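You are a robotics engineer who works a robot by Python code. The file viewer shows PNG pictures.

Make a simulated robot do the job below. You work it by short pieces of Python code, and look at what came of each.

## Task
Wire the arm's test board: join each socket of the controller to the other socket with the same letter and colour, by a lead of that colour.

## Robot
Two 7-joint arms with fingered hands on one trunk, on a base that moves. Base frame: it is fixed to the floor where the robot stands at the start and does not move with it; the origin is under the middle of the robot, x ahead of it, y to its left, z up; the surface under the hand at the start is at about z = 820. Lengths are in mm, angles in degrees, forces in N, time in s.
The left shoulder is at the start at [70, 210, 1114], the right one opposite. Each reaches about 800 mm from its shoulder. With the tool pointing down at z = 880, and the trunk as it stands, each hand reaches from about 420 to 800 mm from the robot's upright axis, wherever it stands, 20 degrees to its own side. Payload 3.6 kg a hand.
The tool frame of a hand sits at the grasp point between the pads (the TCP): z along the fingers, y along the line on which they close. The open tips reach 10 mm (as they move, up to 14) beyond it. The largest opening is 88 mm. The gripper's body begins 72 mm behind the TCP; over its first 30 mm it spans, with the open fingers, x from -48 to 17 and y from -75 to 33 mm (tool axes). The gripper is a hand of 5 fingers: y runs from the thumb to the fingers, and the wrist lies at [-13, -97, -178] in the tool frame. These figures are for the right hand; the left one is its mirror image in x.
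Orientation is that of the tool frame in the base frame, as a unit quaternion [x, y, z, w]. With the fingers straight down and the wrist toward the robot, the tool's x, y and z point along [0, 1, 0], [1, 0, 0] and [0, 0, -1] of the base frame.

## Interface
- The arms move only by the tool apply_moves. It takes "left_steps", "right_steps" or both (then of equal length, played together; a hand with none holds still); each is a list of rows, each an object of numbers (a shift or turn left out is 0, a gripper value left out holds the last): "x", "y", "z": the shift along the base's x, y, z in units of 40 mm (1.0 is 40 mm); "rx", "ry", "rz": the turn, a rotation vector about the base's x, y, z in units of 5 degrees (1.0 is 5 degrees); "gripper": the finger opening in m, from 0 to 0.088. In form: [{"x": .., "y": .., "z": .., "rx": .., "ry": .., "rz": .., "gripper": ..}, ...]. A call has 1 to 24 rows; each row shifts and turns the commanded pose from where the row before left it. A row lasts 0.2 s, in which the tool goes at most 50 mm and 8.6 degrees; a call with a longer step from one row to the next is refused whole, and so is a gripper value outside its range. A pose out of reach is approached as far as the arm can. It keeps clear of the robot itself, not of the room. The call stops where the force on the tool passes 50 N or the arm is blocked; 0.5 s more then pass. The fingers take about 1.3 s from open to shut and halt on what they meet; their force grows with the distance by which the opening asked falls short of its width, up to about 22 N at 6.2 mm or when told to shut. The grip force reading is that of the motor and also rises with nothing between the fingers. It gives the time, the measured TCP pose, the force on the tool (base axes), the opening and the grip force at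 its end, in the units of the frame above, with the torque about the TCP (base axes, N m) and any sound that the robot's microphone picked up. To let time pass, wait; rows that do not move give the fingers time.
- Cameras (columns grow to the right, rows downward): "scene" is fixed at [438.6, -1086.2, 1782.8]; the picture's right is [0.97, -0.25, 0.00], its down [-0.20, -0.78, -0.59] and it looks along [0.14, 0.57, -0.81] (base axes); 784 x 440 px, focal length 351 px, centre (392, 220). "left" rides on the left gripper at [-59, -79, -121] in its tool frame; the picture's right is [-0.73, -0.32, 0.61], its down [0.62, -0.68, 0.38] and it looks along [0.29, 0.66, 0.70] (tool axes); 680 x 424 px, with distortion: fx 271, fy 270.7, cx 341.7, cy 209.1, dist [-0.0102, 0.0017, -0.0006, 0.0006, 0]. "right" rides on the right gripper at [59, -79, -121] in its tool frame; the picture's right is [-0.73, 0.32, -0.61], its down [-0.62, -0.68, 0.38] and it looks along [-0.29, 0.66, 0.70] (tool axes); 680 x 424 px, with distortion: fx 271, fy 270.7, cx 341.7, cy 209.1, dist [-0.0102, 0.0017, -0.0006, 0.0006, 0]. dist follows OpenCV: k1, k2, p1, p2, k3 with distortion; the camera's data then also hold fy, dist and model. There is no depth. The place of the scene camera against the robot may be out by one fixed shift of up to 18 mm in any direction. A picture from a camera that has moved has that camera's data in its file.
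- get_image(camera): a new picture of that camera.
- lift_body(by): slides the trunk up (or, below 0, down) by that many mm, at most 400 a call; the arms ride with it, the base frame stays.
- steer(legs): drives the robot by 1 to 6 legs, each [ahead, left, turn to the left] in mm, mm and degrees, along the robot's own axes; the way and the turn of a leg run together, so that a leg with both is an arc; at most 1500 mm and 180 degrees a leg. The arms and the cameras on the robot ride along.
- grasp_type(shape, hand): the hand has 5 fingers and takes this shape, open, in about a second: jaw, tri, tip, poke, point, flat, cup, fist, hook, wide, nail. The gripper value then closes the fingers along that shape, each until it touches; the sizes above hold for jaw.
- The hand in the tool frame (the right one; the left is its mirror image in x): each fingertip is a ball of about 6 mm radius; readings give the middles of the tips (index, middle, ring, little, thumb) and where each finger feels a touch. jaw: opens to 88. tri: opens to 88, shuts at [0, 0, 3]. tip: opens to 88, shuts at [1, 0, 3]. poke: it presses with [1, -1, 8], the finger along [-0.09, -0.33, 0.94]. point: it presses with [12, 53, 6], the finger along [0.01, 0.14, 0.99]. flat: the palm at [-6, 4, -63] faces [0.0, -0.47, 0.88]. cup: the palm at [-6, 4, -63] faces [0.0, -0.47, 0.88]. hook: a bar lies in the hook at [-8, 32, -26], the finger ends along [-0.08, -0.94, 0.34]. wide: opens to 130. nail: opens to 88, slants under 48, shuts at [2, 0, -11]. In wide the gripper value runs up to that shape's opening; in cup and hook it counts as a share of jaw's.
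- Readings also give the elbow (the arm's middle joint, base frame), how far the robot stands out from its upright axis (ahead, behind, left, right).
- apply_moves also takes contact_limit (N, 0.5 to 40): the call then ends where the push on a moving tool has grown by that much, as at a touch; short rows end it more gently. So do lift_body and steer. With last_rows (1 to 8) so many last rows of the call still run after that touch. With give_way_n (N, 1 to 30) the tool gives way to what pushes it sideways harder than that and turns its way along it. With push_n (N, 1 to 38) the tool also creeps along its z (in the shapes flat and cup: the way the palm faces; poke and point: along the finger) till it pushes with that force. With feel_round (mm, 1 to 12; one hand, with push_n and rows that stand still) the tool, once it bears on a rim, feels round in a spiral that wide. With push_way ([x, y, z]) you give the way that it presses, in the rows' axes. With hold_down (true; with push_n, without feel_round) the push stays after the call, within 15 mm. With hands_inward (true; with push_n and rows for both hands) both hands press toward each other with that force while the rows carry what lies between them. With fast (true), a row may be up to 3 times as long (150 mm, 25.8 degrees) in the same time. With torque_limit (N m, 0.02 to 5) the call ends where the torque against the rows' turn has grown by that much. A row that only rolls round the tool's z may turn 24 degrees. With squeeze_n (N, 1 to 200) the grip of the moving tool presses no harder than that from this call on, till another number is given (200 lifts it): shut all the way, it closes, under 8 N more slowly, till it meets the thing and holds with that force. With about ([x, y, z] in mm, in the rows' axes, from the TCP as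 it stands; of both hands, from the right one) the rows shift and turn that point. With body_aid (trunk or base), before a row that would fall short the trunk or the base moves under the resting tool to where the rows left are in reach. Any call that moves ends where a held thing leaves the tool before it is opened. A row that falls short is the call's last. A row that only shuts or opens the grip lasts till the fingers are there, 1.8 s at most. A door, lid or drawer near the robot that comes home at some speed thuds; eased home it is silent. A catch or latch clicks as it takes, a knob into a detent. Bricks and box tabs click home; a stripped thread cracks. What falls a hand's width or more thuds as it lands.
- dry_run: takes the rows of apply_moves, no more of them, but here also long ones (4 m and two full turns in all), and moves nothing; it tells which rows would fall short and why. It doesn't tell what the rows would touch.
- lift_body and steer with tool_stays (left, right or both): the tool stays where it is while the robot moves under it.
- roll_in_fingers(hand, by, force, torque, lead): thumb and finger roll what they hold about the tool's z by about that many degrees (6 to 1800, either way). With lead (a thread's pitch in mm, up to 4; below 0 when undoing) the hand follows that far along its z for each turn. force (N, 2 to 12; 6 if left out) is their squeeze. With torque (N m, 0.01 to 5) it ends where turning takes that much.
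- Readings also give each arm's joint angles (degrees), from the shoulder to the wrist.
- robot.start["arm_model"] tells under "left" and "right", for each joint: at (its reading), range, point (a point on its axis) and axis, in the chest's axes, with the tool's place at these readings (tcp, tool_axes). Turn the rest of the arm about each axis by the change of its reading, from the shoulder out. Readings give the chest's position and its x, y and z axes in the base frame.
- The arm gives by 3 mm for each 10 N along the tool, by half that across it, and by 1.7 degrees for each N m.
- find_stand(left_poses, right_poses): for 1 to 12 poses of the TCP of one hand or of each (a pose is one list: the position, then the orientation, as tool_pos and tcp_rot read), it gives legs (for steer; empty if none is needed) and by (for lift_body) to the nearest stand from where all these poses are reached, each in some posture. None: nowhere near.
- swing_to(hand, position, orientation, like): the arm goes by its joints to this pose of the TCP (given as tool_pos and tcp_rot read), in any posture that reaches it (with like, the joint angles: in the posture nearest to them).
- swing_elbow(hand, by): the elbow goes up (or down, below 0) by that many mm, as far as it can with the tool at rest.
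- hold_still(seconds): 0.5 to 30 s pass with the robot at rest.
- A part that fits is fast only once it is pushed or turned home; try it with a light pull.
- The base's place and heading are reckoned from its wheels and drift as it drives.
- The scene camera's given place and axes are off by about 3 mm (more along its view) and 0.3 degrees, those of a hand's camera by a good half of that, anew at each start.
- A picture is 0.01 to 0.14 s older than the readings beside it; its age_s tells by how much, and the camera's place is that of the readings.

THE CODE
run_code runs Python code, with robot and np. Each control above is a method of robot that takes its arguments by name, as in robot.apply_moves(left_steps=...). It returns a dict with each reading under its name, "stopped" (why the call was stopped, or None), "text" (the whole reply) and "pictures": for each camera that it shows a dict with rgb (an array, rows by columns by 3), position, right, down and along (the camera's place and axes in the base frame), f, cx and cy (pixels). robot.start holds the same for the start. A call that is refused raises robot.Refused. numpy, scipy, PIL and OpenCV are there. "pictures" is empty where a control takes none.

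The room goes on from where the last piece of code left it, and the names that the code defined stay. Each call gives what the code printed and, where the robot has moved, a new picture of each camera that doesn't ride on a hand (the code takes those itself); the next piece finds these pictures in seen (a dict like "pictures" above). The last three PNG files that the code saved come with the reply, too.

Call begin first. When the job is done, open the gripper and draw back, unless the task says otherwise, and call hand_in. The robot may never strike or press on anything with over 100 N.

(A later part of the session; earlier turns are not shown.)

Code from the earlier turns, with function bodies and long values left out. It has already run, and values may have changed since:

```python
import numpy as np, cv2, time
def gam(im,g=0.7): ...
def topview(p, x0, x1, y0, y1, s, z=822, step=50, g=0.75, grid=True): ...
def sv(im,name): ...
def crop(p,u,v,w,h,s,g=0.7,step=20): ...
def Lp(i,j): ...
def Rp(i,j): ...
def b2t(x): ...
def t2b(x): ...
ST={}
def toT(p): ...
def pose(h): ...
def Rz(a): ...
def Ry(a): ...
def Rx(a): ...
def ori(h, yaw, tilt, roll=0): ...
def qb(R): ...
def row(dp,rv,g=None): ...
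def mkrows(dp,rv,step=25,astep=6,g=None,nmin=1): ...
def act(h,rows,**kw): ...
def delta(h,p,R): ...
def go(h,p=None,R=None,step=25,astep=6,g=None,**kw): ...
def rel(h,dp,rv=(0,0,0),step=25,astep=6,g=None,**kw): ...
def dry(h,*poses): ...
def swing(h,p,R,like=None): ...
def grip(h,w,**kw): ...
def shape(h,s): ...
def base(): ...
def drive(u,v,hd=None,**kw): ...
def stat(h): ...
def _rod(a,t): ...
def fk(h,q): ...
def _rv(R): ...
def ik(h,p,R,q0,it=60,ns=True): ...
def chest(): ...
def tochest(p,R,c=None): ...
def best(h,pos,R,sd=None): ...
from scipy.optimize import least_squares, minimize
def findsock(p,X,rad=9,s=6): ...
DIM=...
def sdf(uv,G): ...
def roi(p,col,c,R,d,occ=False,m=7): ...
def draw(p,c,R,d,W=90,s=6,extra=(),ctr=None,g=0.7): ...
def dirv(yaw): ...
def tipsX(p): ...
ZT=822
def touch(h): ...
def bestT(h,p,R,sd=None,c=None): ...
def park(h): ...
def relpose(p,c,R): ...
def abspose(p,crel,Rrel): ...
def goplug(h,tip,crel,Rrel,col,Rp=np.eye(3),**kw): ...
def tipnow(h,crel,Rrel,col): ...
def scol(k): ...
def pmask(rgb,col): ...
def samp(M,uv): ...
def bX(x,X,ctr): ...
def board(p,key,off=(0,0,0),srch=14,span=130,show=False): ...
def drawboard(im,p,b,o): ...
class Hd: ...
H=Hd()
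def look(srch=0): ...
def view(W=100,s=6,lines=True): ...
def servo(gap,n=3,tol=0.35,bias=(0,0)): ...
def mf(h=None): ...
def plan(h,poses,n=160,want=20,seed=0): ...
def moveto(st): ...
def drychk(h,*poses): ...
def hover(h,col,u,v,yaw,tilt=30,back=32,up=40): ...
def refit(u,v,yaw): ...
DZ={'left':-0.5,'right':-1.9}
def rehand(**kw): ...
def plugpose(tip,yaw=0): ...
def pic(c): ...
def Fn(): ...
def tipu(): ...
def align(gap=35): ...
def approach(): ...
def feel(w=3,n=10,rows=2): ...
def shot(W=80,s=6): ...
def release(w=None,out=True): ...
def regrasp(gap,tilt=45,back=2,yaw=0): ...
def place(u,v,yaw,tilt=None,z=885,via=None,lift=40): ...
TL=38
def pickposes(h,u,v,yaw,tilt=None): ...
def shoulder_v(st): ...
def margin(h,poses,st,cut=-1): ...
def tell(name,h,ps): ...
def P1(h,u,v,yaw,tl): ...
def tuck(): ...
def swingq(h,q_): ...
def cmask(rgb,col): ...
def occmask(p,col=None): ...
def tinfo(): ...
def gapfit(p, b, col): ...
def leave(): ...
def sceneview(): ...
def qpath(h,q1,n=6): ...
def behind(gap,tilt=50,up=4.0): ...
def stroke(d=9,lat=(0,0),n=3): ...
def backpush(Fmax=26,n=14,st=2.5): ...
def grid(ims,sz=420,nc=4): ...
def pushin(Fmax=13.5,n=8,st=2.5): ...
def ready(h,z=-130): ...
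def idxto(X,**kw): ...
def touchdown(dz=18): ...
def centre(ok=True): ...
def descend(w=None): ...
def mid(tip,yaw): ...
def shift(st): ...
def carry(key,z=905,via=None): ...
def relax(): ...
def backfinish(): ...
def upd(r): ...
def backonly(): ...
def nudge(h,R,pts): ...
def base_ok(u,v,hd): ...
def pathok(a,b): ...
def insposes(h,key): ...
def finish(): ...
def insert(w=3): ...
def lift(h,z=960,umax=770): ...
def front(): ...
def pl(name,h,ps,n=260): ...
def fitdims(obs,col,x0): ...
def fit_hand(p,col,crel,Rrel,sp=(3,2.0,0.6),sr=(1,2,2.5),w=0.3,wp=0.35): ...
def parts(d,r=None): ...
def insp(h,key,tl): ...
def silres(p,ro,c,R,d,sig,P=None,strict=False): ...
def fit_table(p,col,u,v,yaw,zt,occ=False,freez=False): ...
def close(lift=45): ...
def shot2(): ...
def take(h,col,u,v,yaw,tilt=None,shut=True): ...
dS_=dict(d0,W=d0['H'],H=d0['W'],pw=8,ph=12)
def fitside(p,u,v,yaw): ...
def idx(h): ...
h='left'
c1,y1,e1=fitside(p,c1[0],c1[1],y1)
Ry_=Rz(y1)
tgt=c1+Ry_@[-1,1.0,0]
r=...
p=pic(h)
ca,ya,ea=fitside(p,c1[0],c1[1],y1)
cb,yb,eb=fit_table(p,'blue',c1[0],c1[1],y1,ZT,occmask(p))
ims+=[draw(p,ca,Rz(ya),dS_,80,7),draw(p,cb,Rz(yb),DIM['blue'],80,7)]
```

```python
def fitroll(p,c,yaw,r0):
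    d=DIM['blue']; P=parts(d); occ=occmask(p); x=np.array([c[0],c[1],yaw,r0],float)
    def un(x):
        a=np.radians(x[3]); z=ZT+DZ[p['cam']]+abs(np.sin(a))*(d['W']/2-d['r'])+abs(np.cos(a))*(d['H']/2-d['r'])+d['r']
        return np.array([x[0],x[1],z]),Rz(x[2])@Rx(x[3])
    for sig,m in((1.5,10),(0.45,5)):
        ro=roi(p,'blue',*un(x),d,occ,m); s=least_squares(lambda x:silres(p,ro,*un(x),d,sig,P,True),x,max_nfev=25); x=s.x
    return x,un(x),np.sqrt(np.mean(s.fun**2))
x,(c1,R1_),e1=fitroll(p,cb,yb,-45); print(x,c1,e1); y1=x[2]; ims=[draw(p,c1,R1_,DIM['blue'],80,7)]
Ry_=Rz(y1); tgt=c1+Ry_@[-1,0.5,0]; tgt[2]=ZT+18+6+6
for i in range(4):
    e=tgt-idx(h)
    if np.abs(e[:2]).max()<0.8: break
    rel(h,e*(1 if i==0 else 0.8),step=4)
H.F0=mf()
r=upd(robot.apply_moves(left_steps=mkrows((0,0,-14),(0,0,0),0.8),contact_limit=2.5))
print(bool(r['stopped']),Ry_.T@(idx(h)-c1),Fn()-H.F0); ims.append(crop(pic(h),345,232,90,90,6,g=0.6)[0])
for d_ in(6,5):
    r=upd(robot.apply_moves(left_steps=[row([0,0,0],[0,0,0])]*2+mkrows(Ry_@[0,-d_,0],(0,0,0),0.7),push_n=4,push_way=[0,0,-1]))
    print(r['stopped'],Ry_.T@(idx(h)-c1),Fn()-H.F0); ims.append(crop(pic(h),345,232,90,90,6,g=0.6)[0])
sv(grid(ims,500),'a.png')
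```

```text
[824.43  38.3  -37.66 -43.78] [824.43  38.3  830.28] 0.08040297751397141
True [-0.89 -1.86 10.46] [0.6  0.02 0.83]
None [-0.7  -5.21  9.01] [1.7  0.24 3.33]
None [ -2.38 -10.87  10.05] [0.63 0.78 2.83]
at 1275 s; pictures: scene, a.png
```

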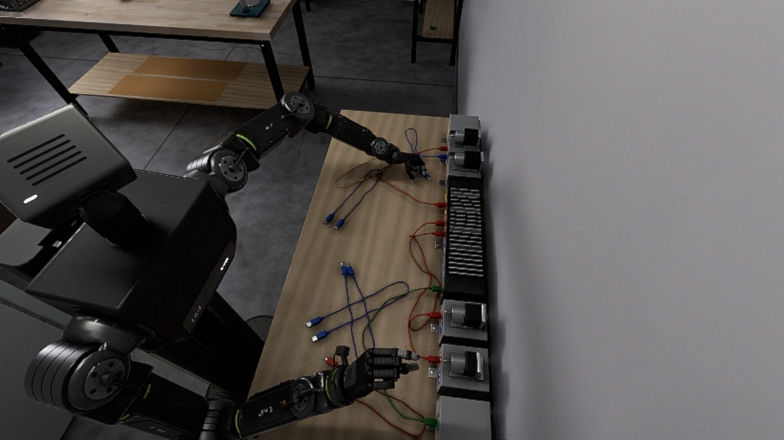

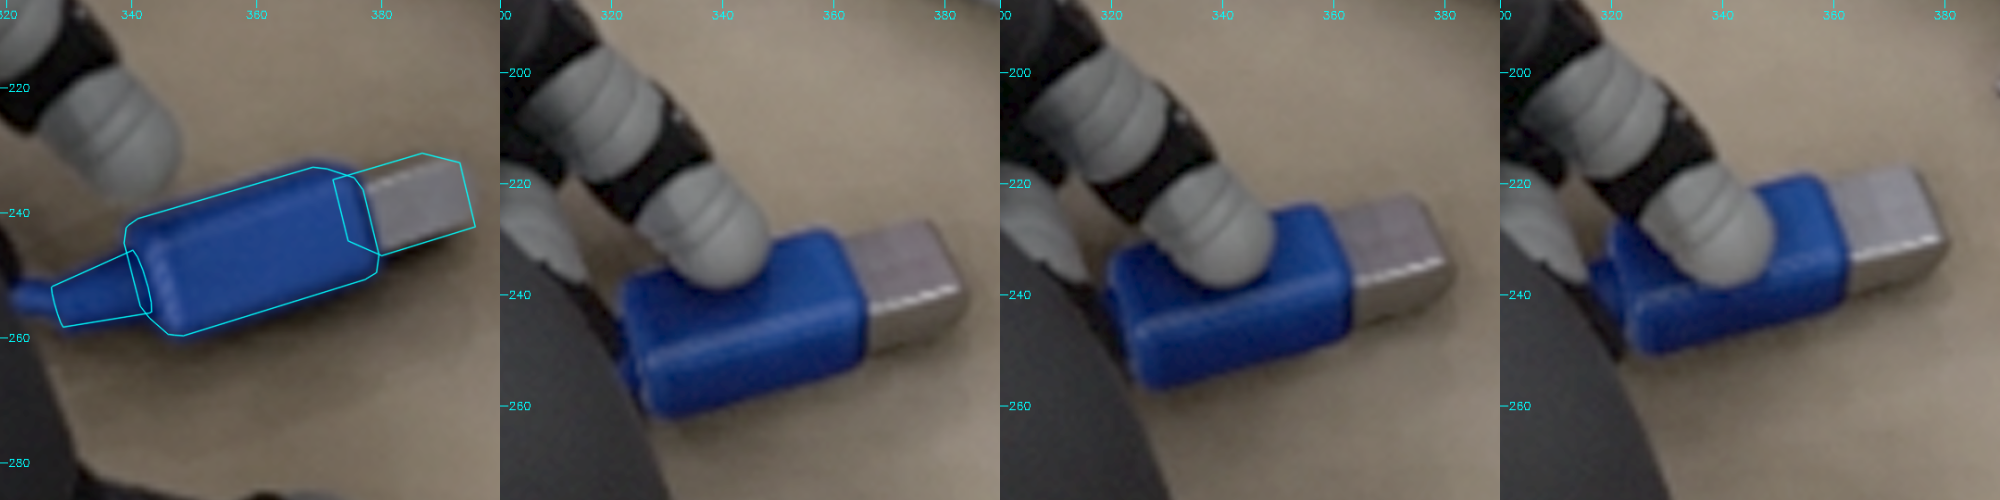

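```python
rel(h,Ry_@[0,2,3],step=2); rel(h,(0,0,20),step=6); rel(h,Ry_@[-20,25,8],step=8)
p=pic(h); cb,yb,eb=fit_table(p,'blue',c1[0]-3,c1[1]-4,y1,ZT,occmask(p)); print(cb,yb,eb, fitside(p,cb[0],cb[1],yb))
print(take('left','blue',cb[0],cb[1],yb,shut=False))
```

```text
[821.76  35.88 828.4 ] -39.613401567063406 0.06092374972244446 (array([821.42,  35.87, 828.95]), np.float64(-40.37906327651363), np.float64(0.037378577710898184))
  plug [821.15  34.31 828.4 ] yaw -39.6 e 0.07
left p [796.63  55.07 870.3 ] yaw -39.5 tilt 38.1 F [-1.09  0.86 -0.3 ] w 24.8 ff 0.1 q [19.0, 80.0, -49.4, 55.7, 147.2, -14.2, -2.6] elb [ 423.52  -75.15 1145.4 ]
  down: touch True tips z 828.2 828.9 plug-pinch [ 1.7   2.34 -0.18] dyaw -0.5 e 0.05
True
at 1285 s; pictures: scene, a.png
```

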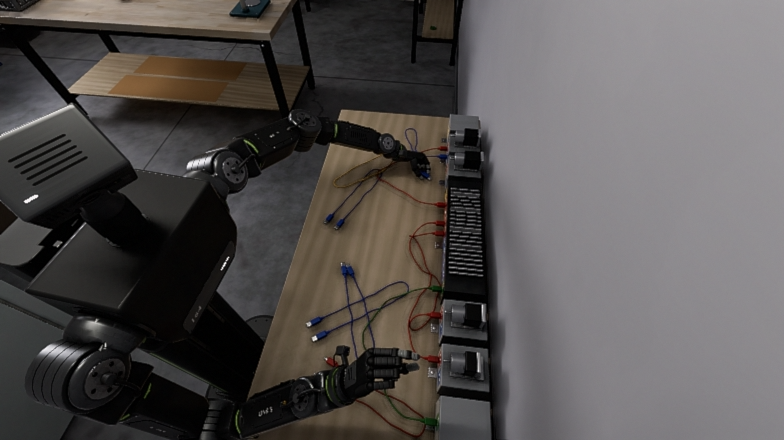

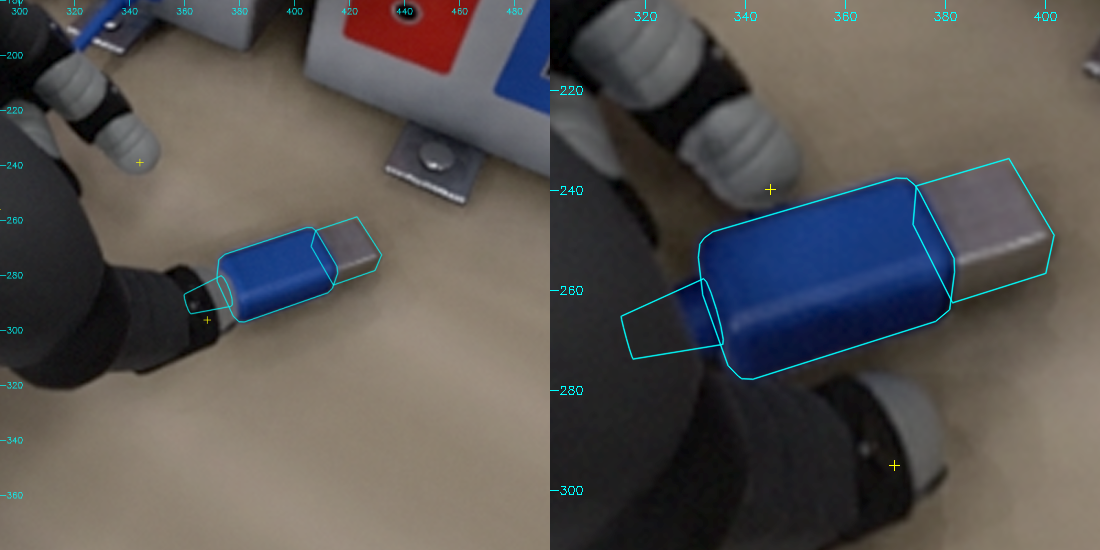

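```python
ok=close(); H.pk=[H.im2,H.im3]; sv(grid(H.pk,550),'a.png')
if ok:
    p0,R0=pose('left'); go('left',[p0[0]-10,p0[1],895],R0,step=10)
    ok=mid((825,-60,900),-15) and mid((825,-130,900),-5); stat('left'); print(ok, pathok(base(),(136,-690,-12)))
    sv(sceneview(),'c.png')
```

```text
shut: w 8.7 ff 7.7 21.7 [[1.2, 9.3, 5.9], None, None, None, [1.2, -12.2, 7.4]]
  in-hand change [ 0.31  0.78  0.06 -0.04 -0.54  0.51] w 9.3
  crel [-1.53  3.58  5.33] ff 9.7
  off left [ 2.55 -2.71  0.  ] [0. 0. 0.]
  off left [-0.37  4.13 -1.48] [ 0.15  0.31 -0.04]
  off left [ 1.78 -2.69 -0.08] [-0.08 -0.16 -0.07]
left p [ 792.5  -128.17  903.4 ] yaw -5.4 tilt 37.1 F [-0.39  0.17 -0.6 ] w 11.3 ff 10.2 q [37.4, 80.3, -64.6, 109.0, 18.6, -70.6, 154.9] elb [ 436.66  -79.34 1157.2 ]
True True
at 1298 s; pictures: scene, a.png, c.png
```

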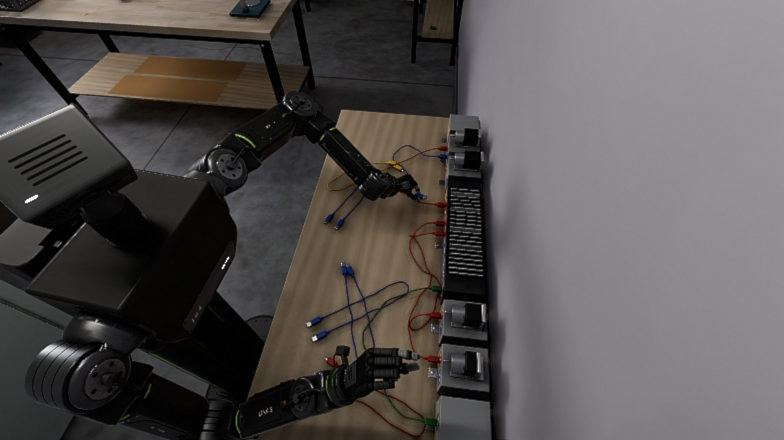

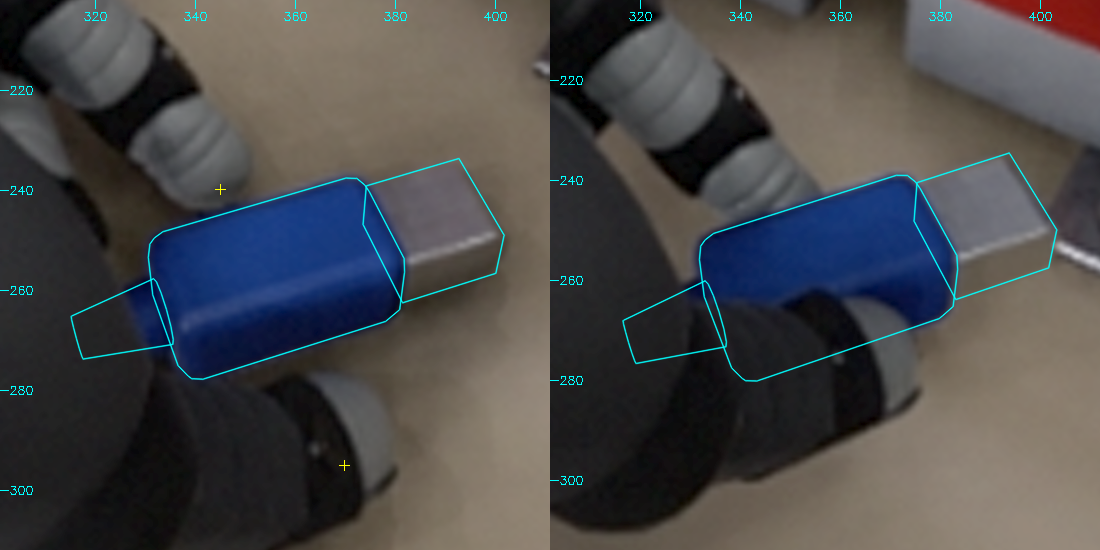

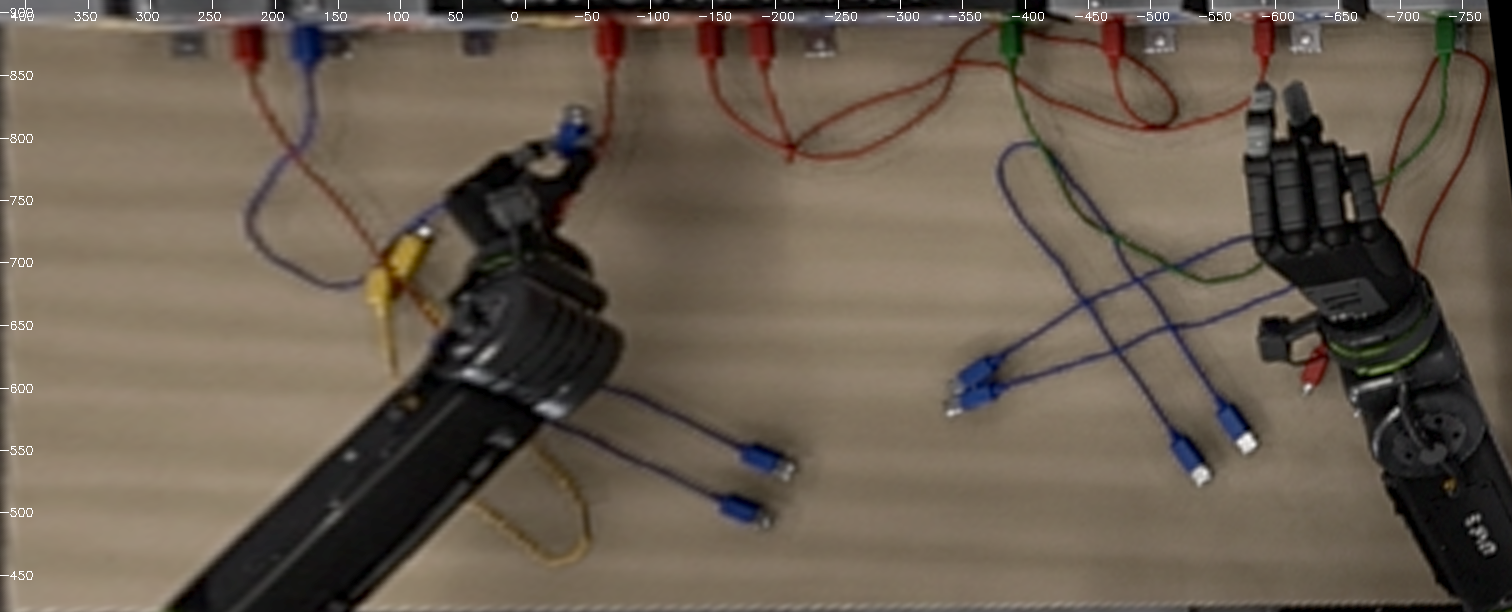

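```python
ok=shift((138,-688,-12)); rehand(sr=(2,6,5))
ok=ok and mid((825,-210,900),0); stat('left')
sv(sceneview(),'c.png'); sv(H.im3,'a.png')
```

```text
base [ 134.7 -689.3  -11.5]
left p [ 796.85 -128.29  902.5 ] yaw -5.5 tilt 37.1 F [ 0.63  0.03 -0.7 ] w 9.3 ff 10.2 q [44.1, 73.1, -61.4, 65.4, 32.3, -45.1, 129.2] elb [ 394.02 -236.11 1135.7 ]
  in-hand change [-0.57 -0.27 -0.07 -0.02  0.45  2.15] w 9.3
left p [ 792.8  -213.33  903.9 ] yaw -2.6 tilt 37.6 F [-0.07  0.19 -0.1 ] w 9.9 ff 10.1 q [42.8, 71.1, -59.7, 80.9, 24.1, -62.2, 142.0] elb [ 395.96 -241.9  1130.8 ]
at 1307 s; pictures: scene, c.png, a.png
```

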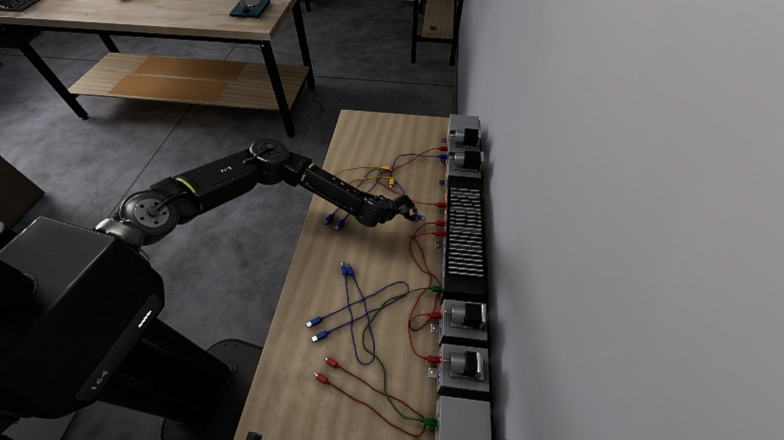

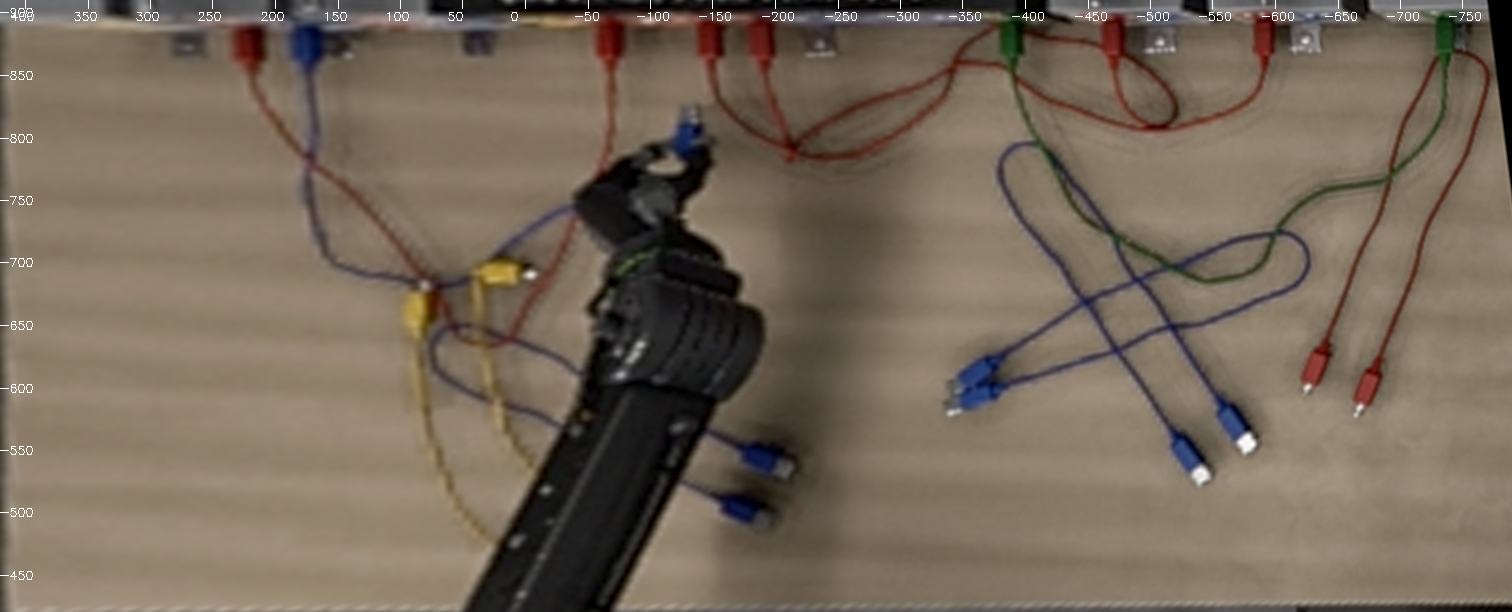

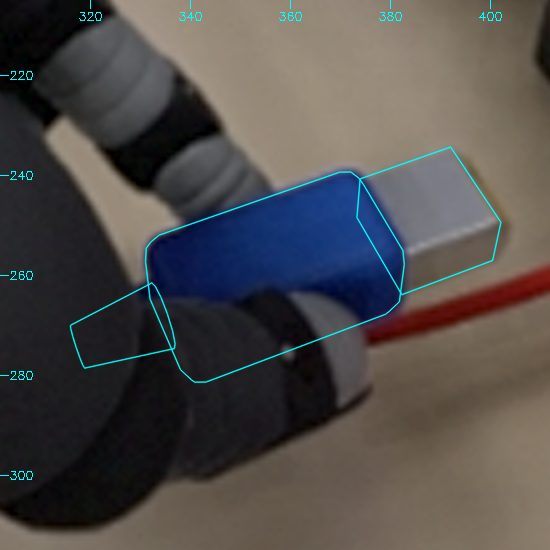

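```python
ok=carry('cbA',z=895); print(ok)
if ok: front()
sv(sceneview(),'c.png')
```

```text
left p [ 814.65 -281.14  876.1 ] yaw -2.6 tilt 37.6 F [-0.2   0.24  0.3 ] w 9.6 ff 9.9 q [45.5, 61.1, -62.3, 78.7, 18.8, -68.5, 145.7] elb [ 427.76 -270.68 1099.  ]
  look: tip-socket [-41.39  -1.15  10.28] ang [-0.11 -0.59  1.78] S [ 886.61 -279.31  862.28] n 172 rms 0.20
True
  in-hand change [ 0.17 -0.3   0.01  0.88 -0.17 -1.12] w 9.6
  look: tip-socket [-41.22  -1.96  10.27] ang [ 0.75 -0.72  0.68] S [ 886.6  -279.31  862.37] n 173 rms 0.20
at 1313 s; pictures: scene, b.png, c.png
```

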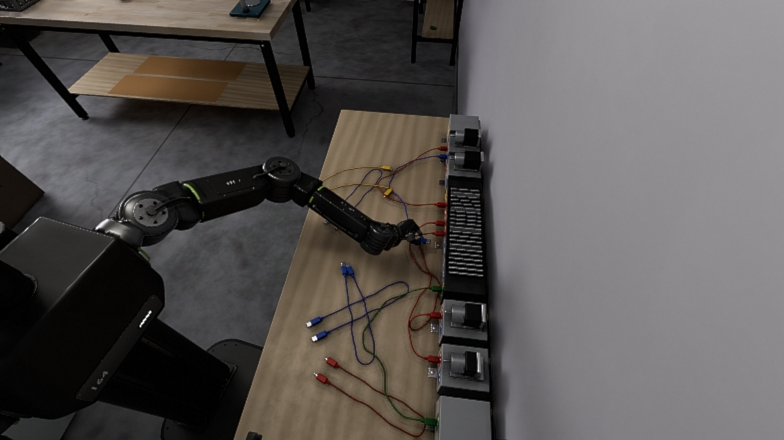

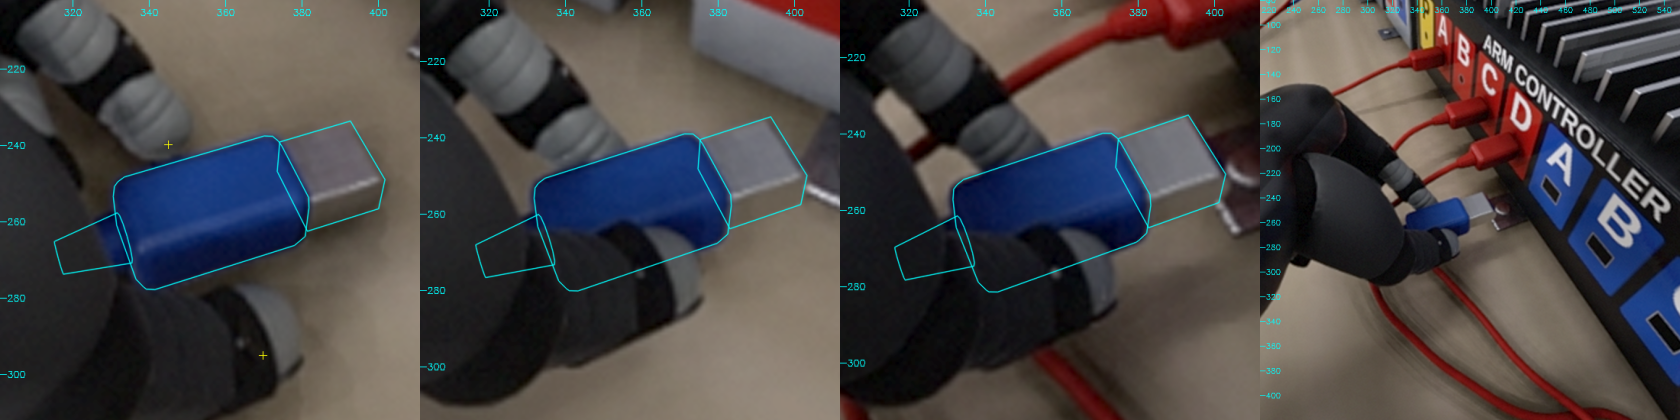

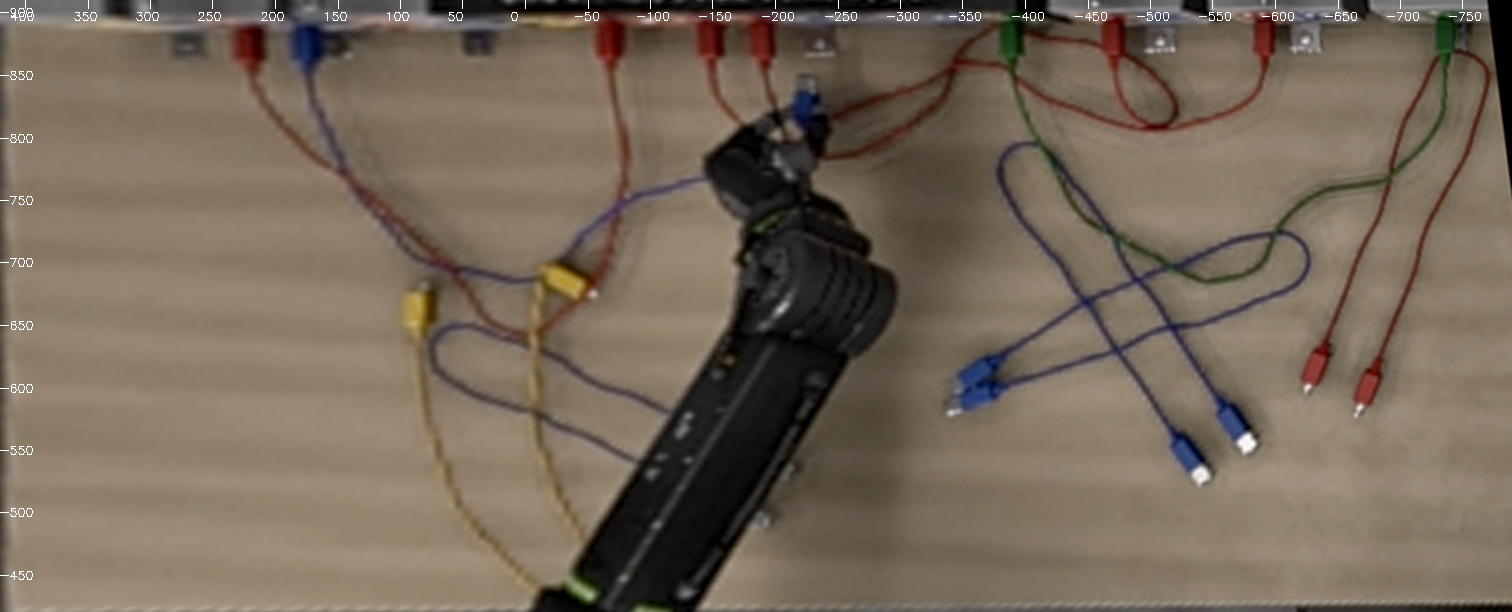

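```python
code='''
def align(gap=35,fit=True):
    tp,R=plugpose(H.b['S']+[-gap,0,0])
    if not drychk(H.h,(tp,R)): return False
    go(H.h,tp,R,step=8,astep=3)
    if fit: rehand(sp=(0.4,0.6,0.3),sr=(1.5,2.5,2))
    else: p=pic(H.h); H.im3=draw(p,*abspose(p,H.crel,H.Rrel),DIM[H.col],110,5)
    look(3); return True
def insert(w=3,fit=False,push=10):
    H.ims=[]
    if not align(30,fit): return
    H.ims.append(H.im3)
    approach(); H.ims.append(shot()); r=feel(w,push); H.ims.append(shot())
    if H.snap or((tipu()-H.S)[0]>4.3 and 'sank' in(r['stopped'] or '')) or(tipu()-H.S)[0]>8: finish()
    sv(grid(H.ims),'a.png')
'''
exec(code); open('lib31.py','w').write(code)
insert(push=9)
```

```text
off left [2.32 1.41 1.67] [-0.09  0.02  0.01]
  look: tip-socket [-30.8   -3.32  -0.03] ang [ 0.05 -0.59  1.56] S [ 884.32 -279.21  862.87] n 172 rms 0.20
  off left [-2.35 -1.18 -1.92] [ 0.05  0.04 -0.06]
  approach: S [array([ 884.32, -279.21,  862.87]), array([ 885.52, -279.19,  861.79])] to go [12.12 -1.11 -2.48]
  touch True tip-S [-0.31 -0.81 -0.62] F [-2.25  0.31 -0.41] ff 15.1 None
  feel: 9.8s stopped in row 2 (left hand): it sank and bears again, or is held from two sides; the commanded pose is now the measured one went [array([6.08, 1.74, 2.2 ])] tip-S [ 6.89 -0.32  3.19] F [-5.22 -0.32  0.79] ff 21.8 None
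    [7.1 0.1 3.6] F [-5.3 -0.4 -0.8] skew 2.2  
    [8.3 1.5 2.6] F [-11.6   0.1   1.1] skew 2.4  
    [9.1 1.  2.6] F [-14.   -0.1  -0. ] skew 1.5  
  eased F [-1.79 -1.12 -0.11] tip-S [5.95 1.57 2.03]
  released: gap 8.25
  tips [-1.   7.3  3.1] [-0.8 -8.9  2. ] 0.2 tilt 50
  behind: off by [ 0.18  0.3  -0.46] n 152
    [-0.9  2.4  0.1] F [ 1.4 -0.9 -0.8] skew 1.8  
    [0.5 1.8 0.7] F [-1.4  0.1 -0.9] skew 1.9  
    [4.7 2.2 2. ] F [-2.1  1.4 -0.3] skew 0.9  
    [6.1 2.4 0.7] F [-5.8  0.4 -0.8] skew 1.3  
    [6.2 4.  2.4] F [-9.3  0.6  0.7] skew 1.6  
    [8.4 4.7 0.6] F [-11.    1.4   0.4] skew 2.2  
    [12.3  3.4  0.1] F [-8.8  1.2  1.4] skew 1.9  snap
    [11.7  2.4  1.7] F [-15.2   0.5   1.4] skew 2.7  
  gap 0.25
  RESULT cbA snap snap gap 0.25
at 1358 s; pictures: scene, a.png
```

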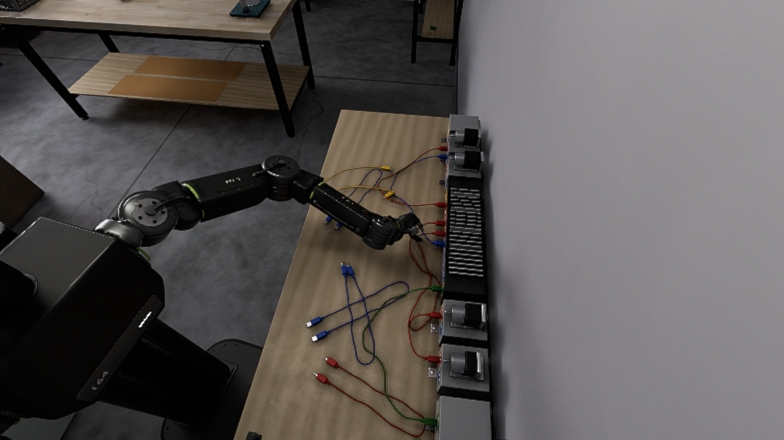

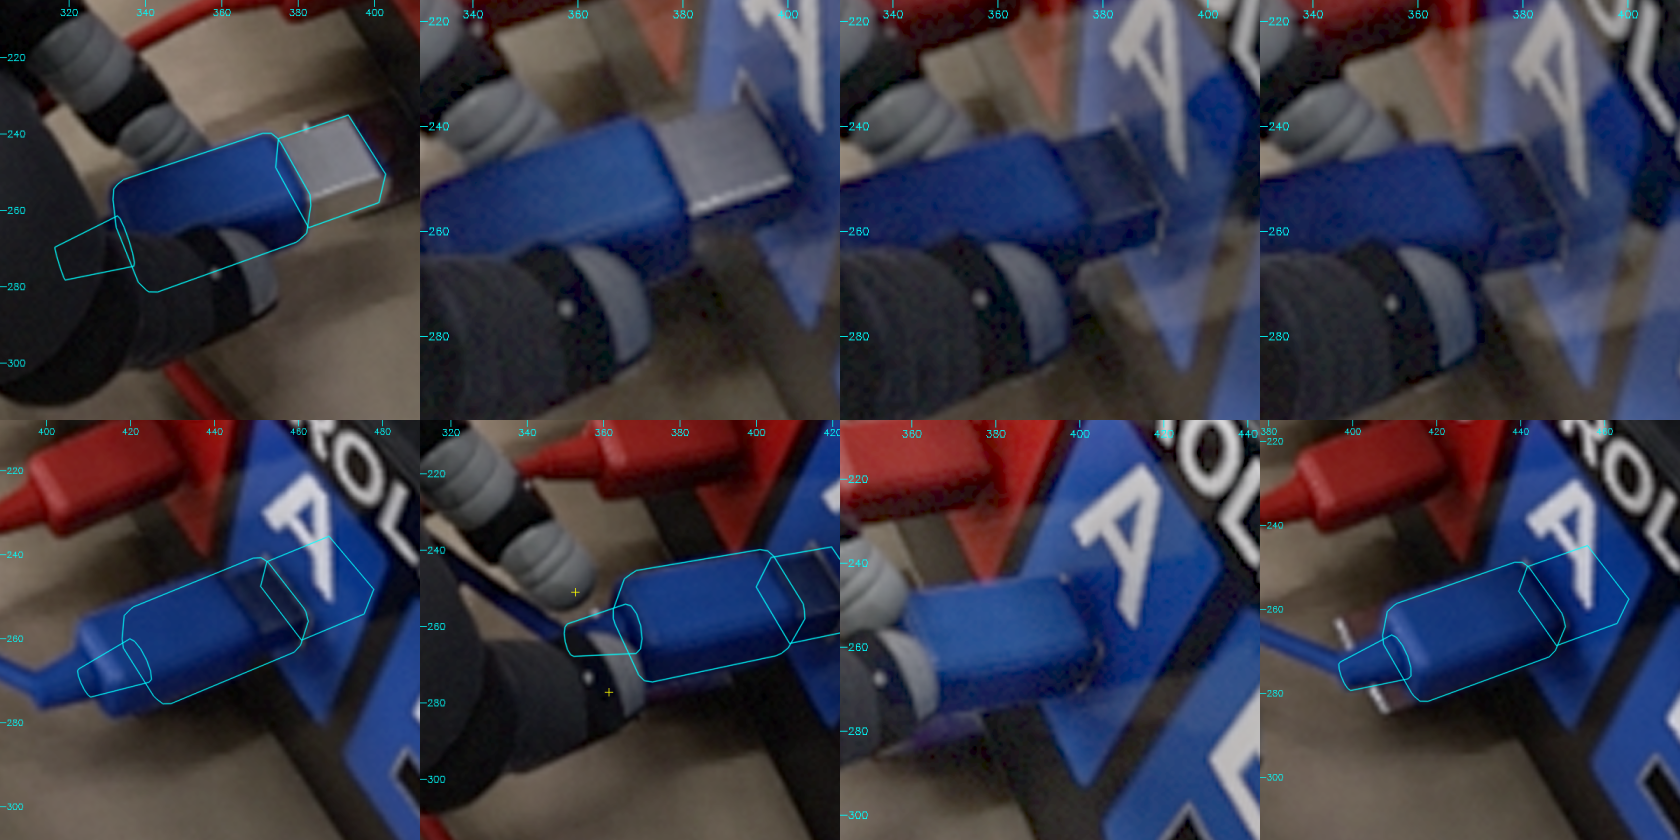

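```python
lift('left',960); moveto((170,-480,-5)); print(H.off)
ps=(np.array([640,20,960.]),ori('left',-50,15))
if drychk('left',ps): go('left',*ps)
p=pic('left'); sv(gam(p['rgb'],0.8),'a.png')
ps=(np.array([640,200,990.]),ori('left',-70,5))
if drychk('left',ps): go('left',*ps)
p2=pic('left'); sv(np.vstack([topview(p,560,900,-300,200,2.4,z=828),topview(p2,560,900,-300,200,2.4,z=828)]),'b.png'); sv(sceneview(),'c.png')
```

```text
base [ 169.3 -480.6   -5.2]
[-11.55 -22.04  -0.25]
at 1366 s; pictures: scene, a.png, b.png, c.png
```

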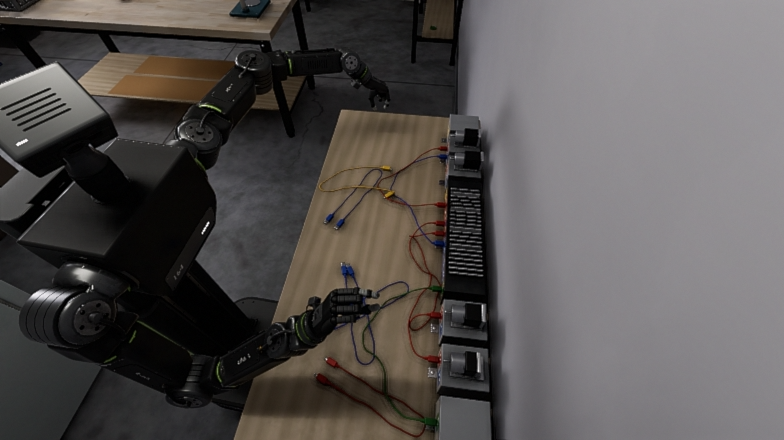

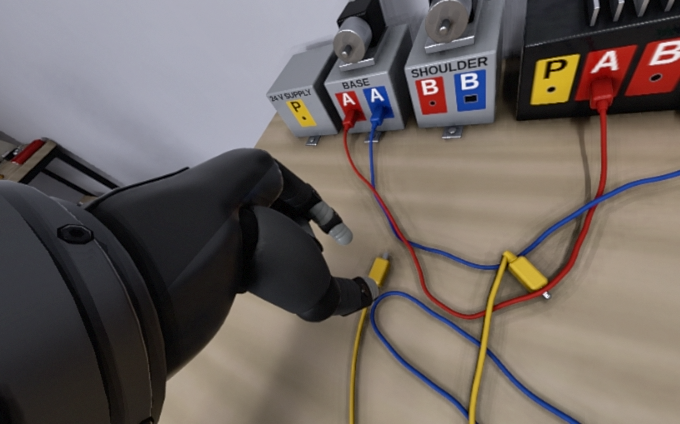

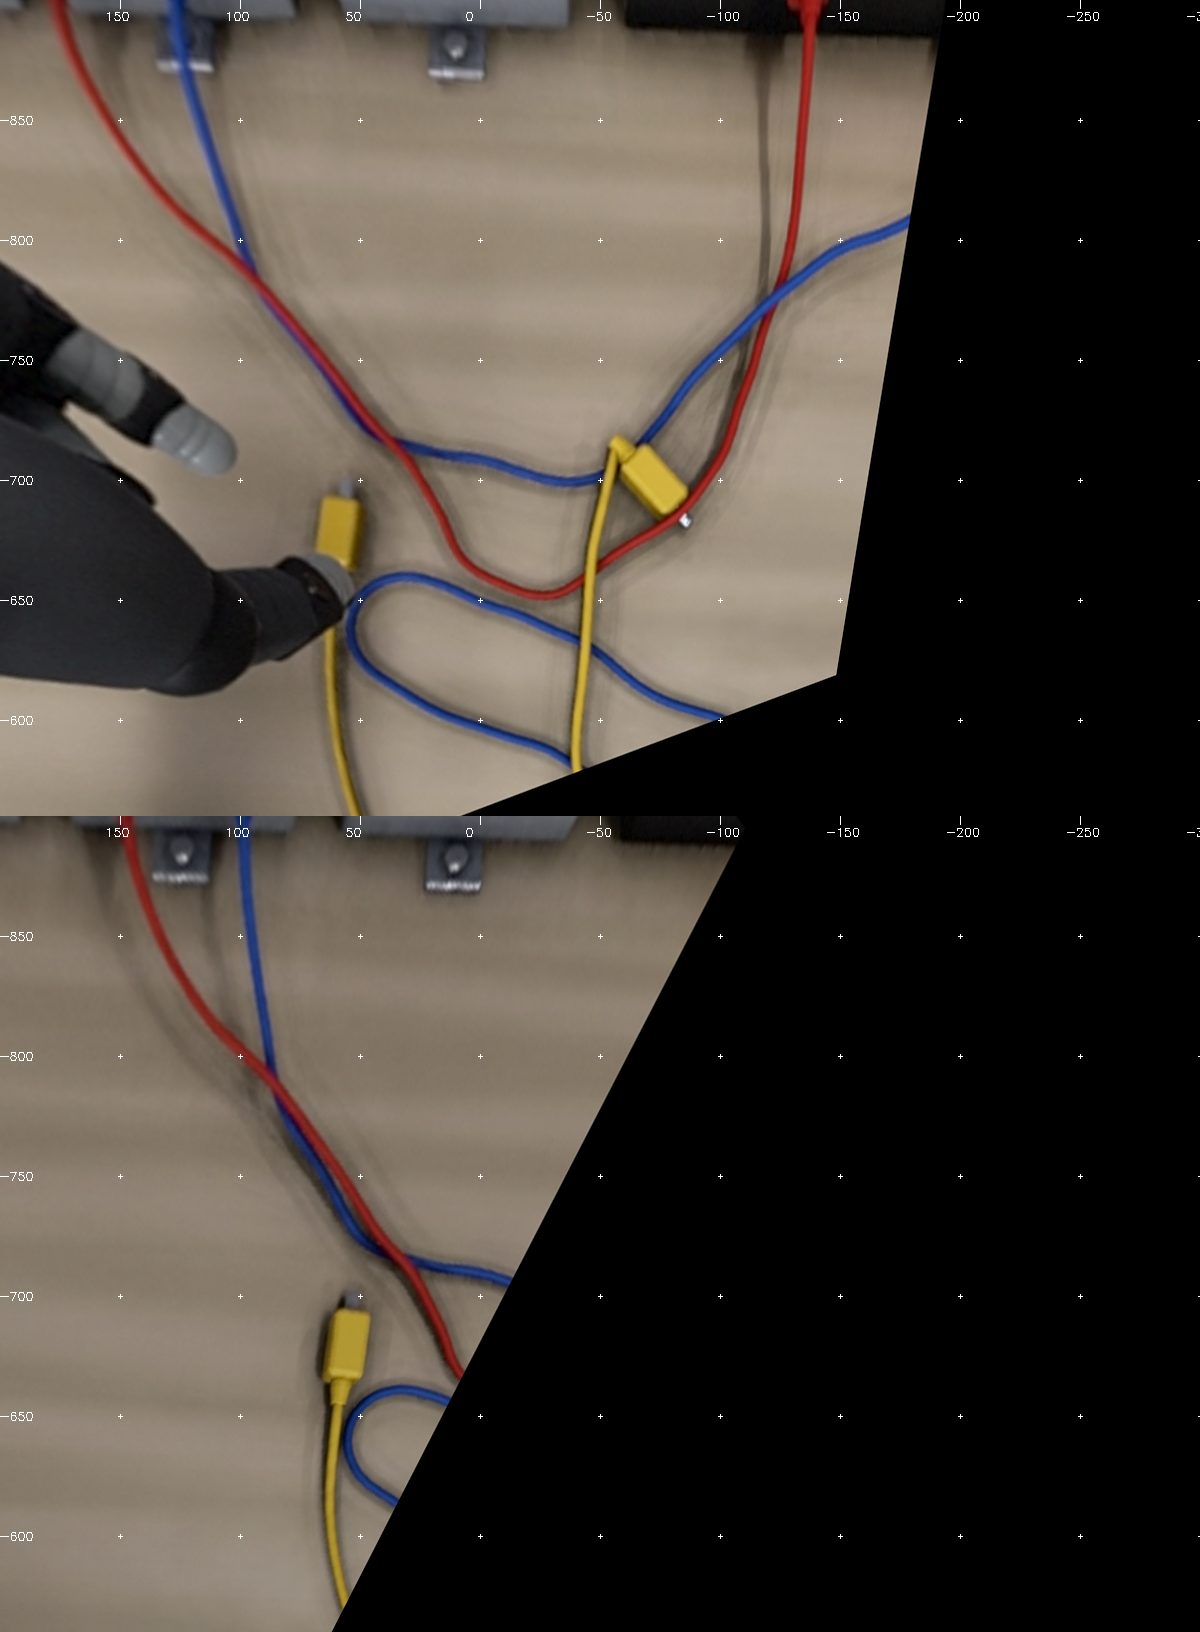

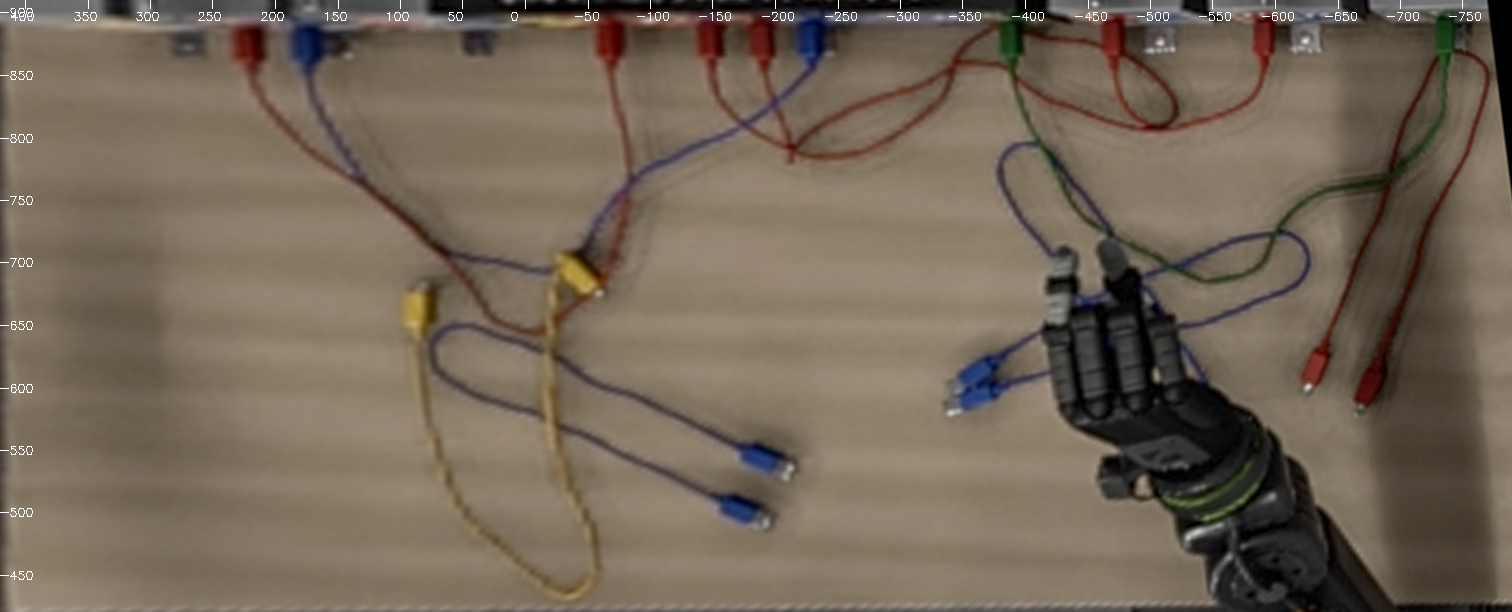

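```python
c,y,e=fit_table(p2,'yellow',678,57,-8,ZT,occmask(p2)); print(c,y,e)
st=pl('Y1+dP','left',pickposes('left',c[0],c[1],y)+insposes('left','dP'),400)
st1=pl('Y1','left',pickposes('left',c[0],c[1],y)+P1('left',760,150,0,38),300)
st2=pl('dP','left',insposes('left','dP')+P1('left',760,150,0,38),300)
```

```text
[677.88  56.46 829.25] -8.129592688210085 0.10935082975152785
Y1+dP left [ 169. -480.   -5.] m -1 False
Y1 left [ 126. -426.   -5.] m 15 True
dP left [ 268. -358.   -0.] m 15 True
at 1366 s; pictures: none, as the robot has not moved
```

```python
moveto(st1)
ok=hover('left','yellow',c[0],c[1],y,tilt=TL); ph_=H.p; o1=(ph_,H.c,H.yaw)
ok=ok and descend(); print(ok)
x,dY=fitdims([(p2,c,y),o1,(H.p,H.c2,H.yaw2)],'yellow',[27.5,14,14,2.0])
ims=[draw(q,np.r_[x[4+3*i:6+3*i],ZT-0.5+x[2]/2],Rz(x[6+3*i]),dY,90,6) for i,q in enumerate([p2,ph_,H.p])]
sv(grid(ims,540),'a.png')
```

```text
base [ 128.8 -430.9   -5.1]
  plug [676.94  56.69 829.25] yaw -6.7 e 0.09
left p [647.17  59.33 868.4 ] yaw -8.1 tilt 38.3 F [ 0.59 -0.41  0.6 ] w 23.7 ff 0.1 q [47.7, 84.4, -84.4, 103.4, 12.8, -55.3, 161.6] elb [ 291.96   69.52 1173.  ]
  down: touch True tips z 828.7 828.3 plug-pinch [ 0.29 -0.17  1.14] dyaw -1.6 e 0.08
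True
[28.17 14.63 16.07  3.54] 0.07706012588726513
[[677.77  56.48  -8.09]
 [676.96  56.61  -7.71]
 [676.13  54.35  -9.29]]
at 1376 s; pictures: scene, a.png
```

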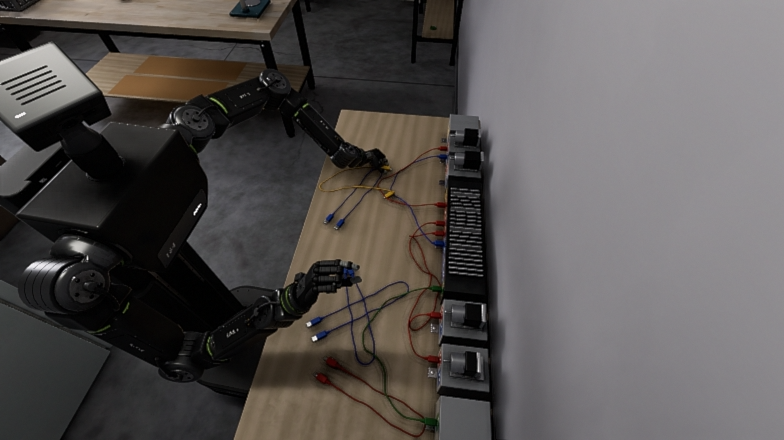

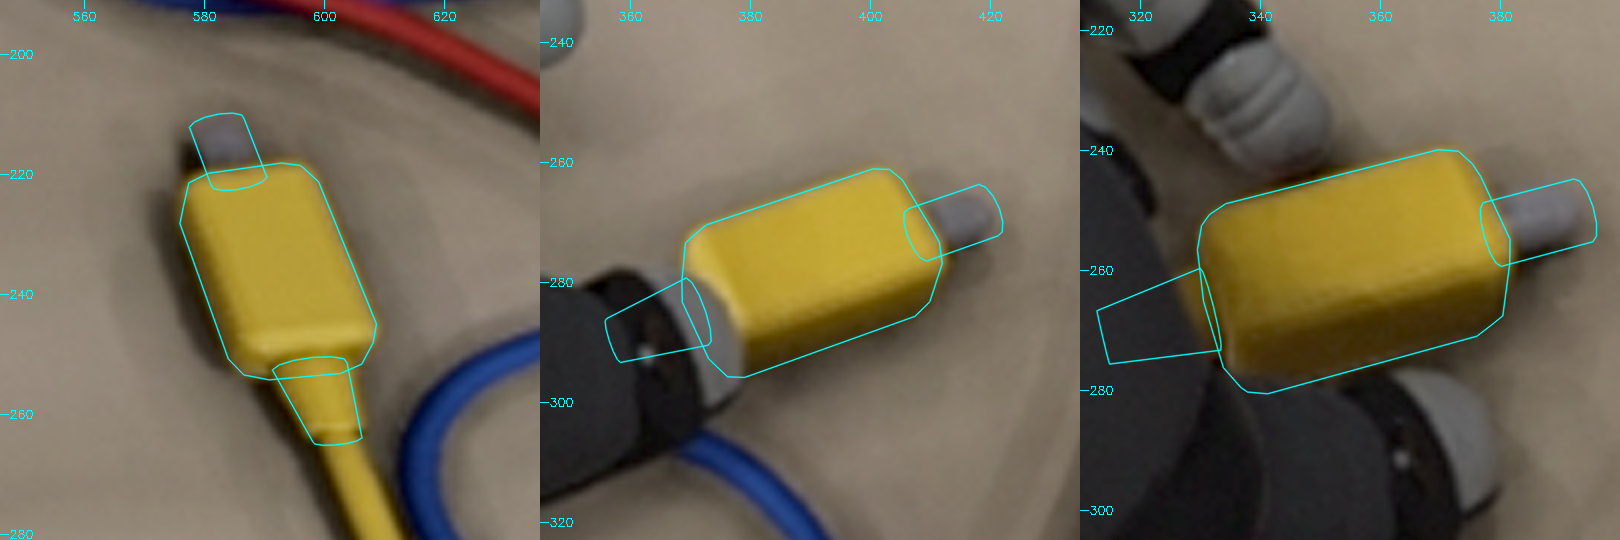

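```python
DIM['yellow']=dict(L=27.8,W=14.3,H=14.3,r=2.2,pl=9.0,pw=5.5,ph=5.5,rnd=True)
H.c2,H.yaw2,e=fit_table(H.p,'yellow',H.c2[0],H.c2[1],H.yaw2,H.zt+DZ['left'],occmask(H.p)); print(H.c2,H.yaw2,e)
H.im2=draw(H.p,H.c2,Rz(H.yaw2),DIM['yellow'],110,5)
ok=close(); H.pk=[H.im2,H.im3]
if ok:
    p0,R0=pose('left'); go('left',[p0[0],p0[1],890],R0,step=10)
    ok=mid((775,150,890),0)
    ok=ok and shift(st2)
    ok=ok and carry('dP',z=885); print(ok)
    if ok: front()
sv(sceneview(),'c.png')
```

```text
[676.51  55.24 828.11] -9.228993887465936 0.0729513320620275
  shut: w 9.4 ff 10.4 17.7 [[0.1, 7.9, 3.5], None, None, None, [-1.4, -6.8, 2.6]]
  in-hand change [ 0.25  0.76  0.04 -0.    0.32 -0.25] w 9.2
  crel [-1.19  3.56  3.57] ff 9.5
STOPPED stopped in leg 1: the robot was blocked (the scanner: something stands in the base's way); the commanded pose is now the measured one
  base [ 257.9 -359.8   -4.9]
left p [745.22 147.05 892.5 ] yaw 0.2 tilt 38.3 F [-0.04  0.09 -1.  ] w 9.1 ff 10.1 q [43.1, 88.4, -78.8, 108.6, 16.3, -63.2, 164.9] elb [ 401.2   141.87 1191.4 ]
False
at 1394 s; pictures: scene, c.png
```

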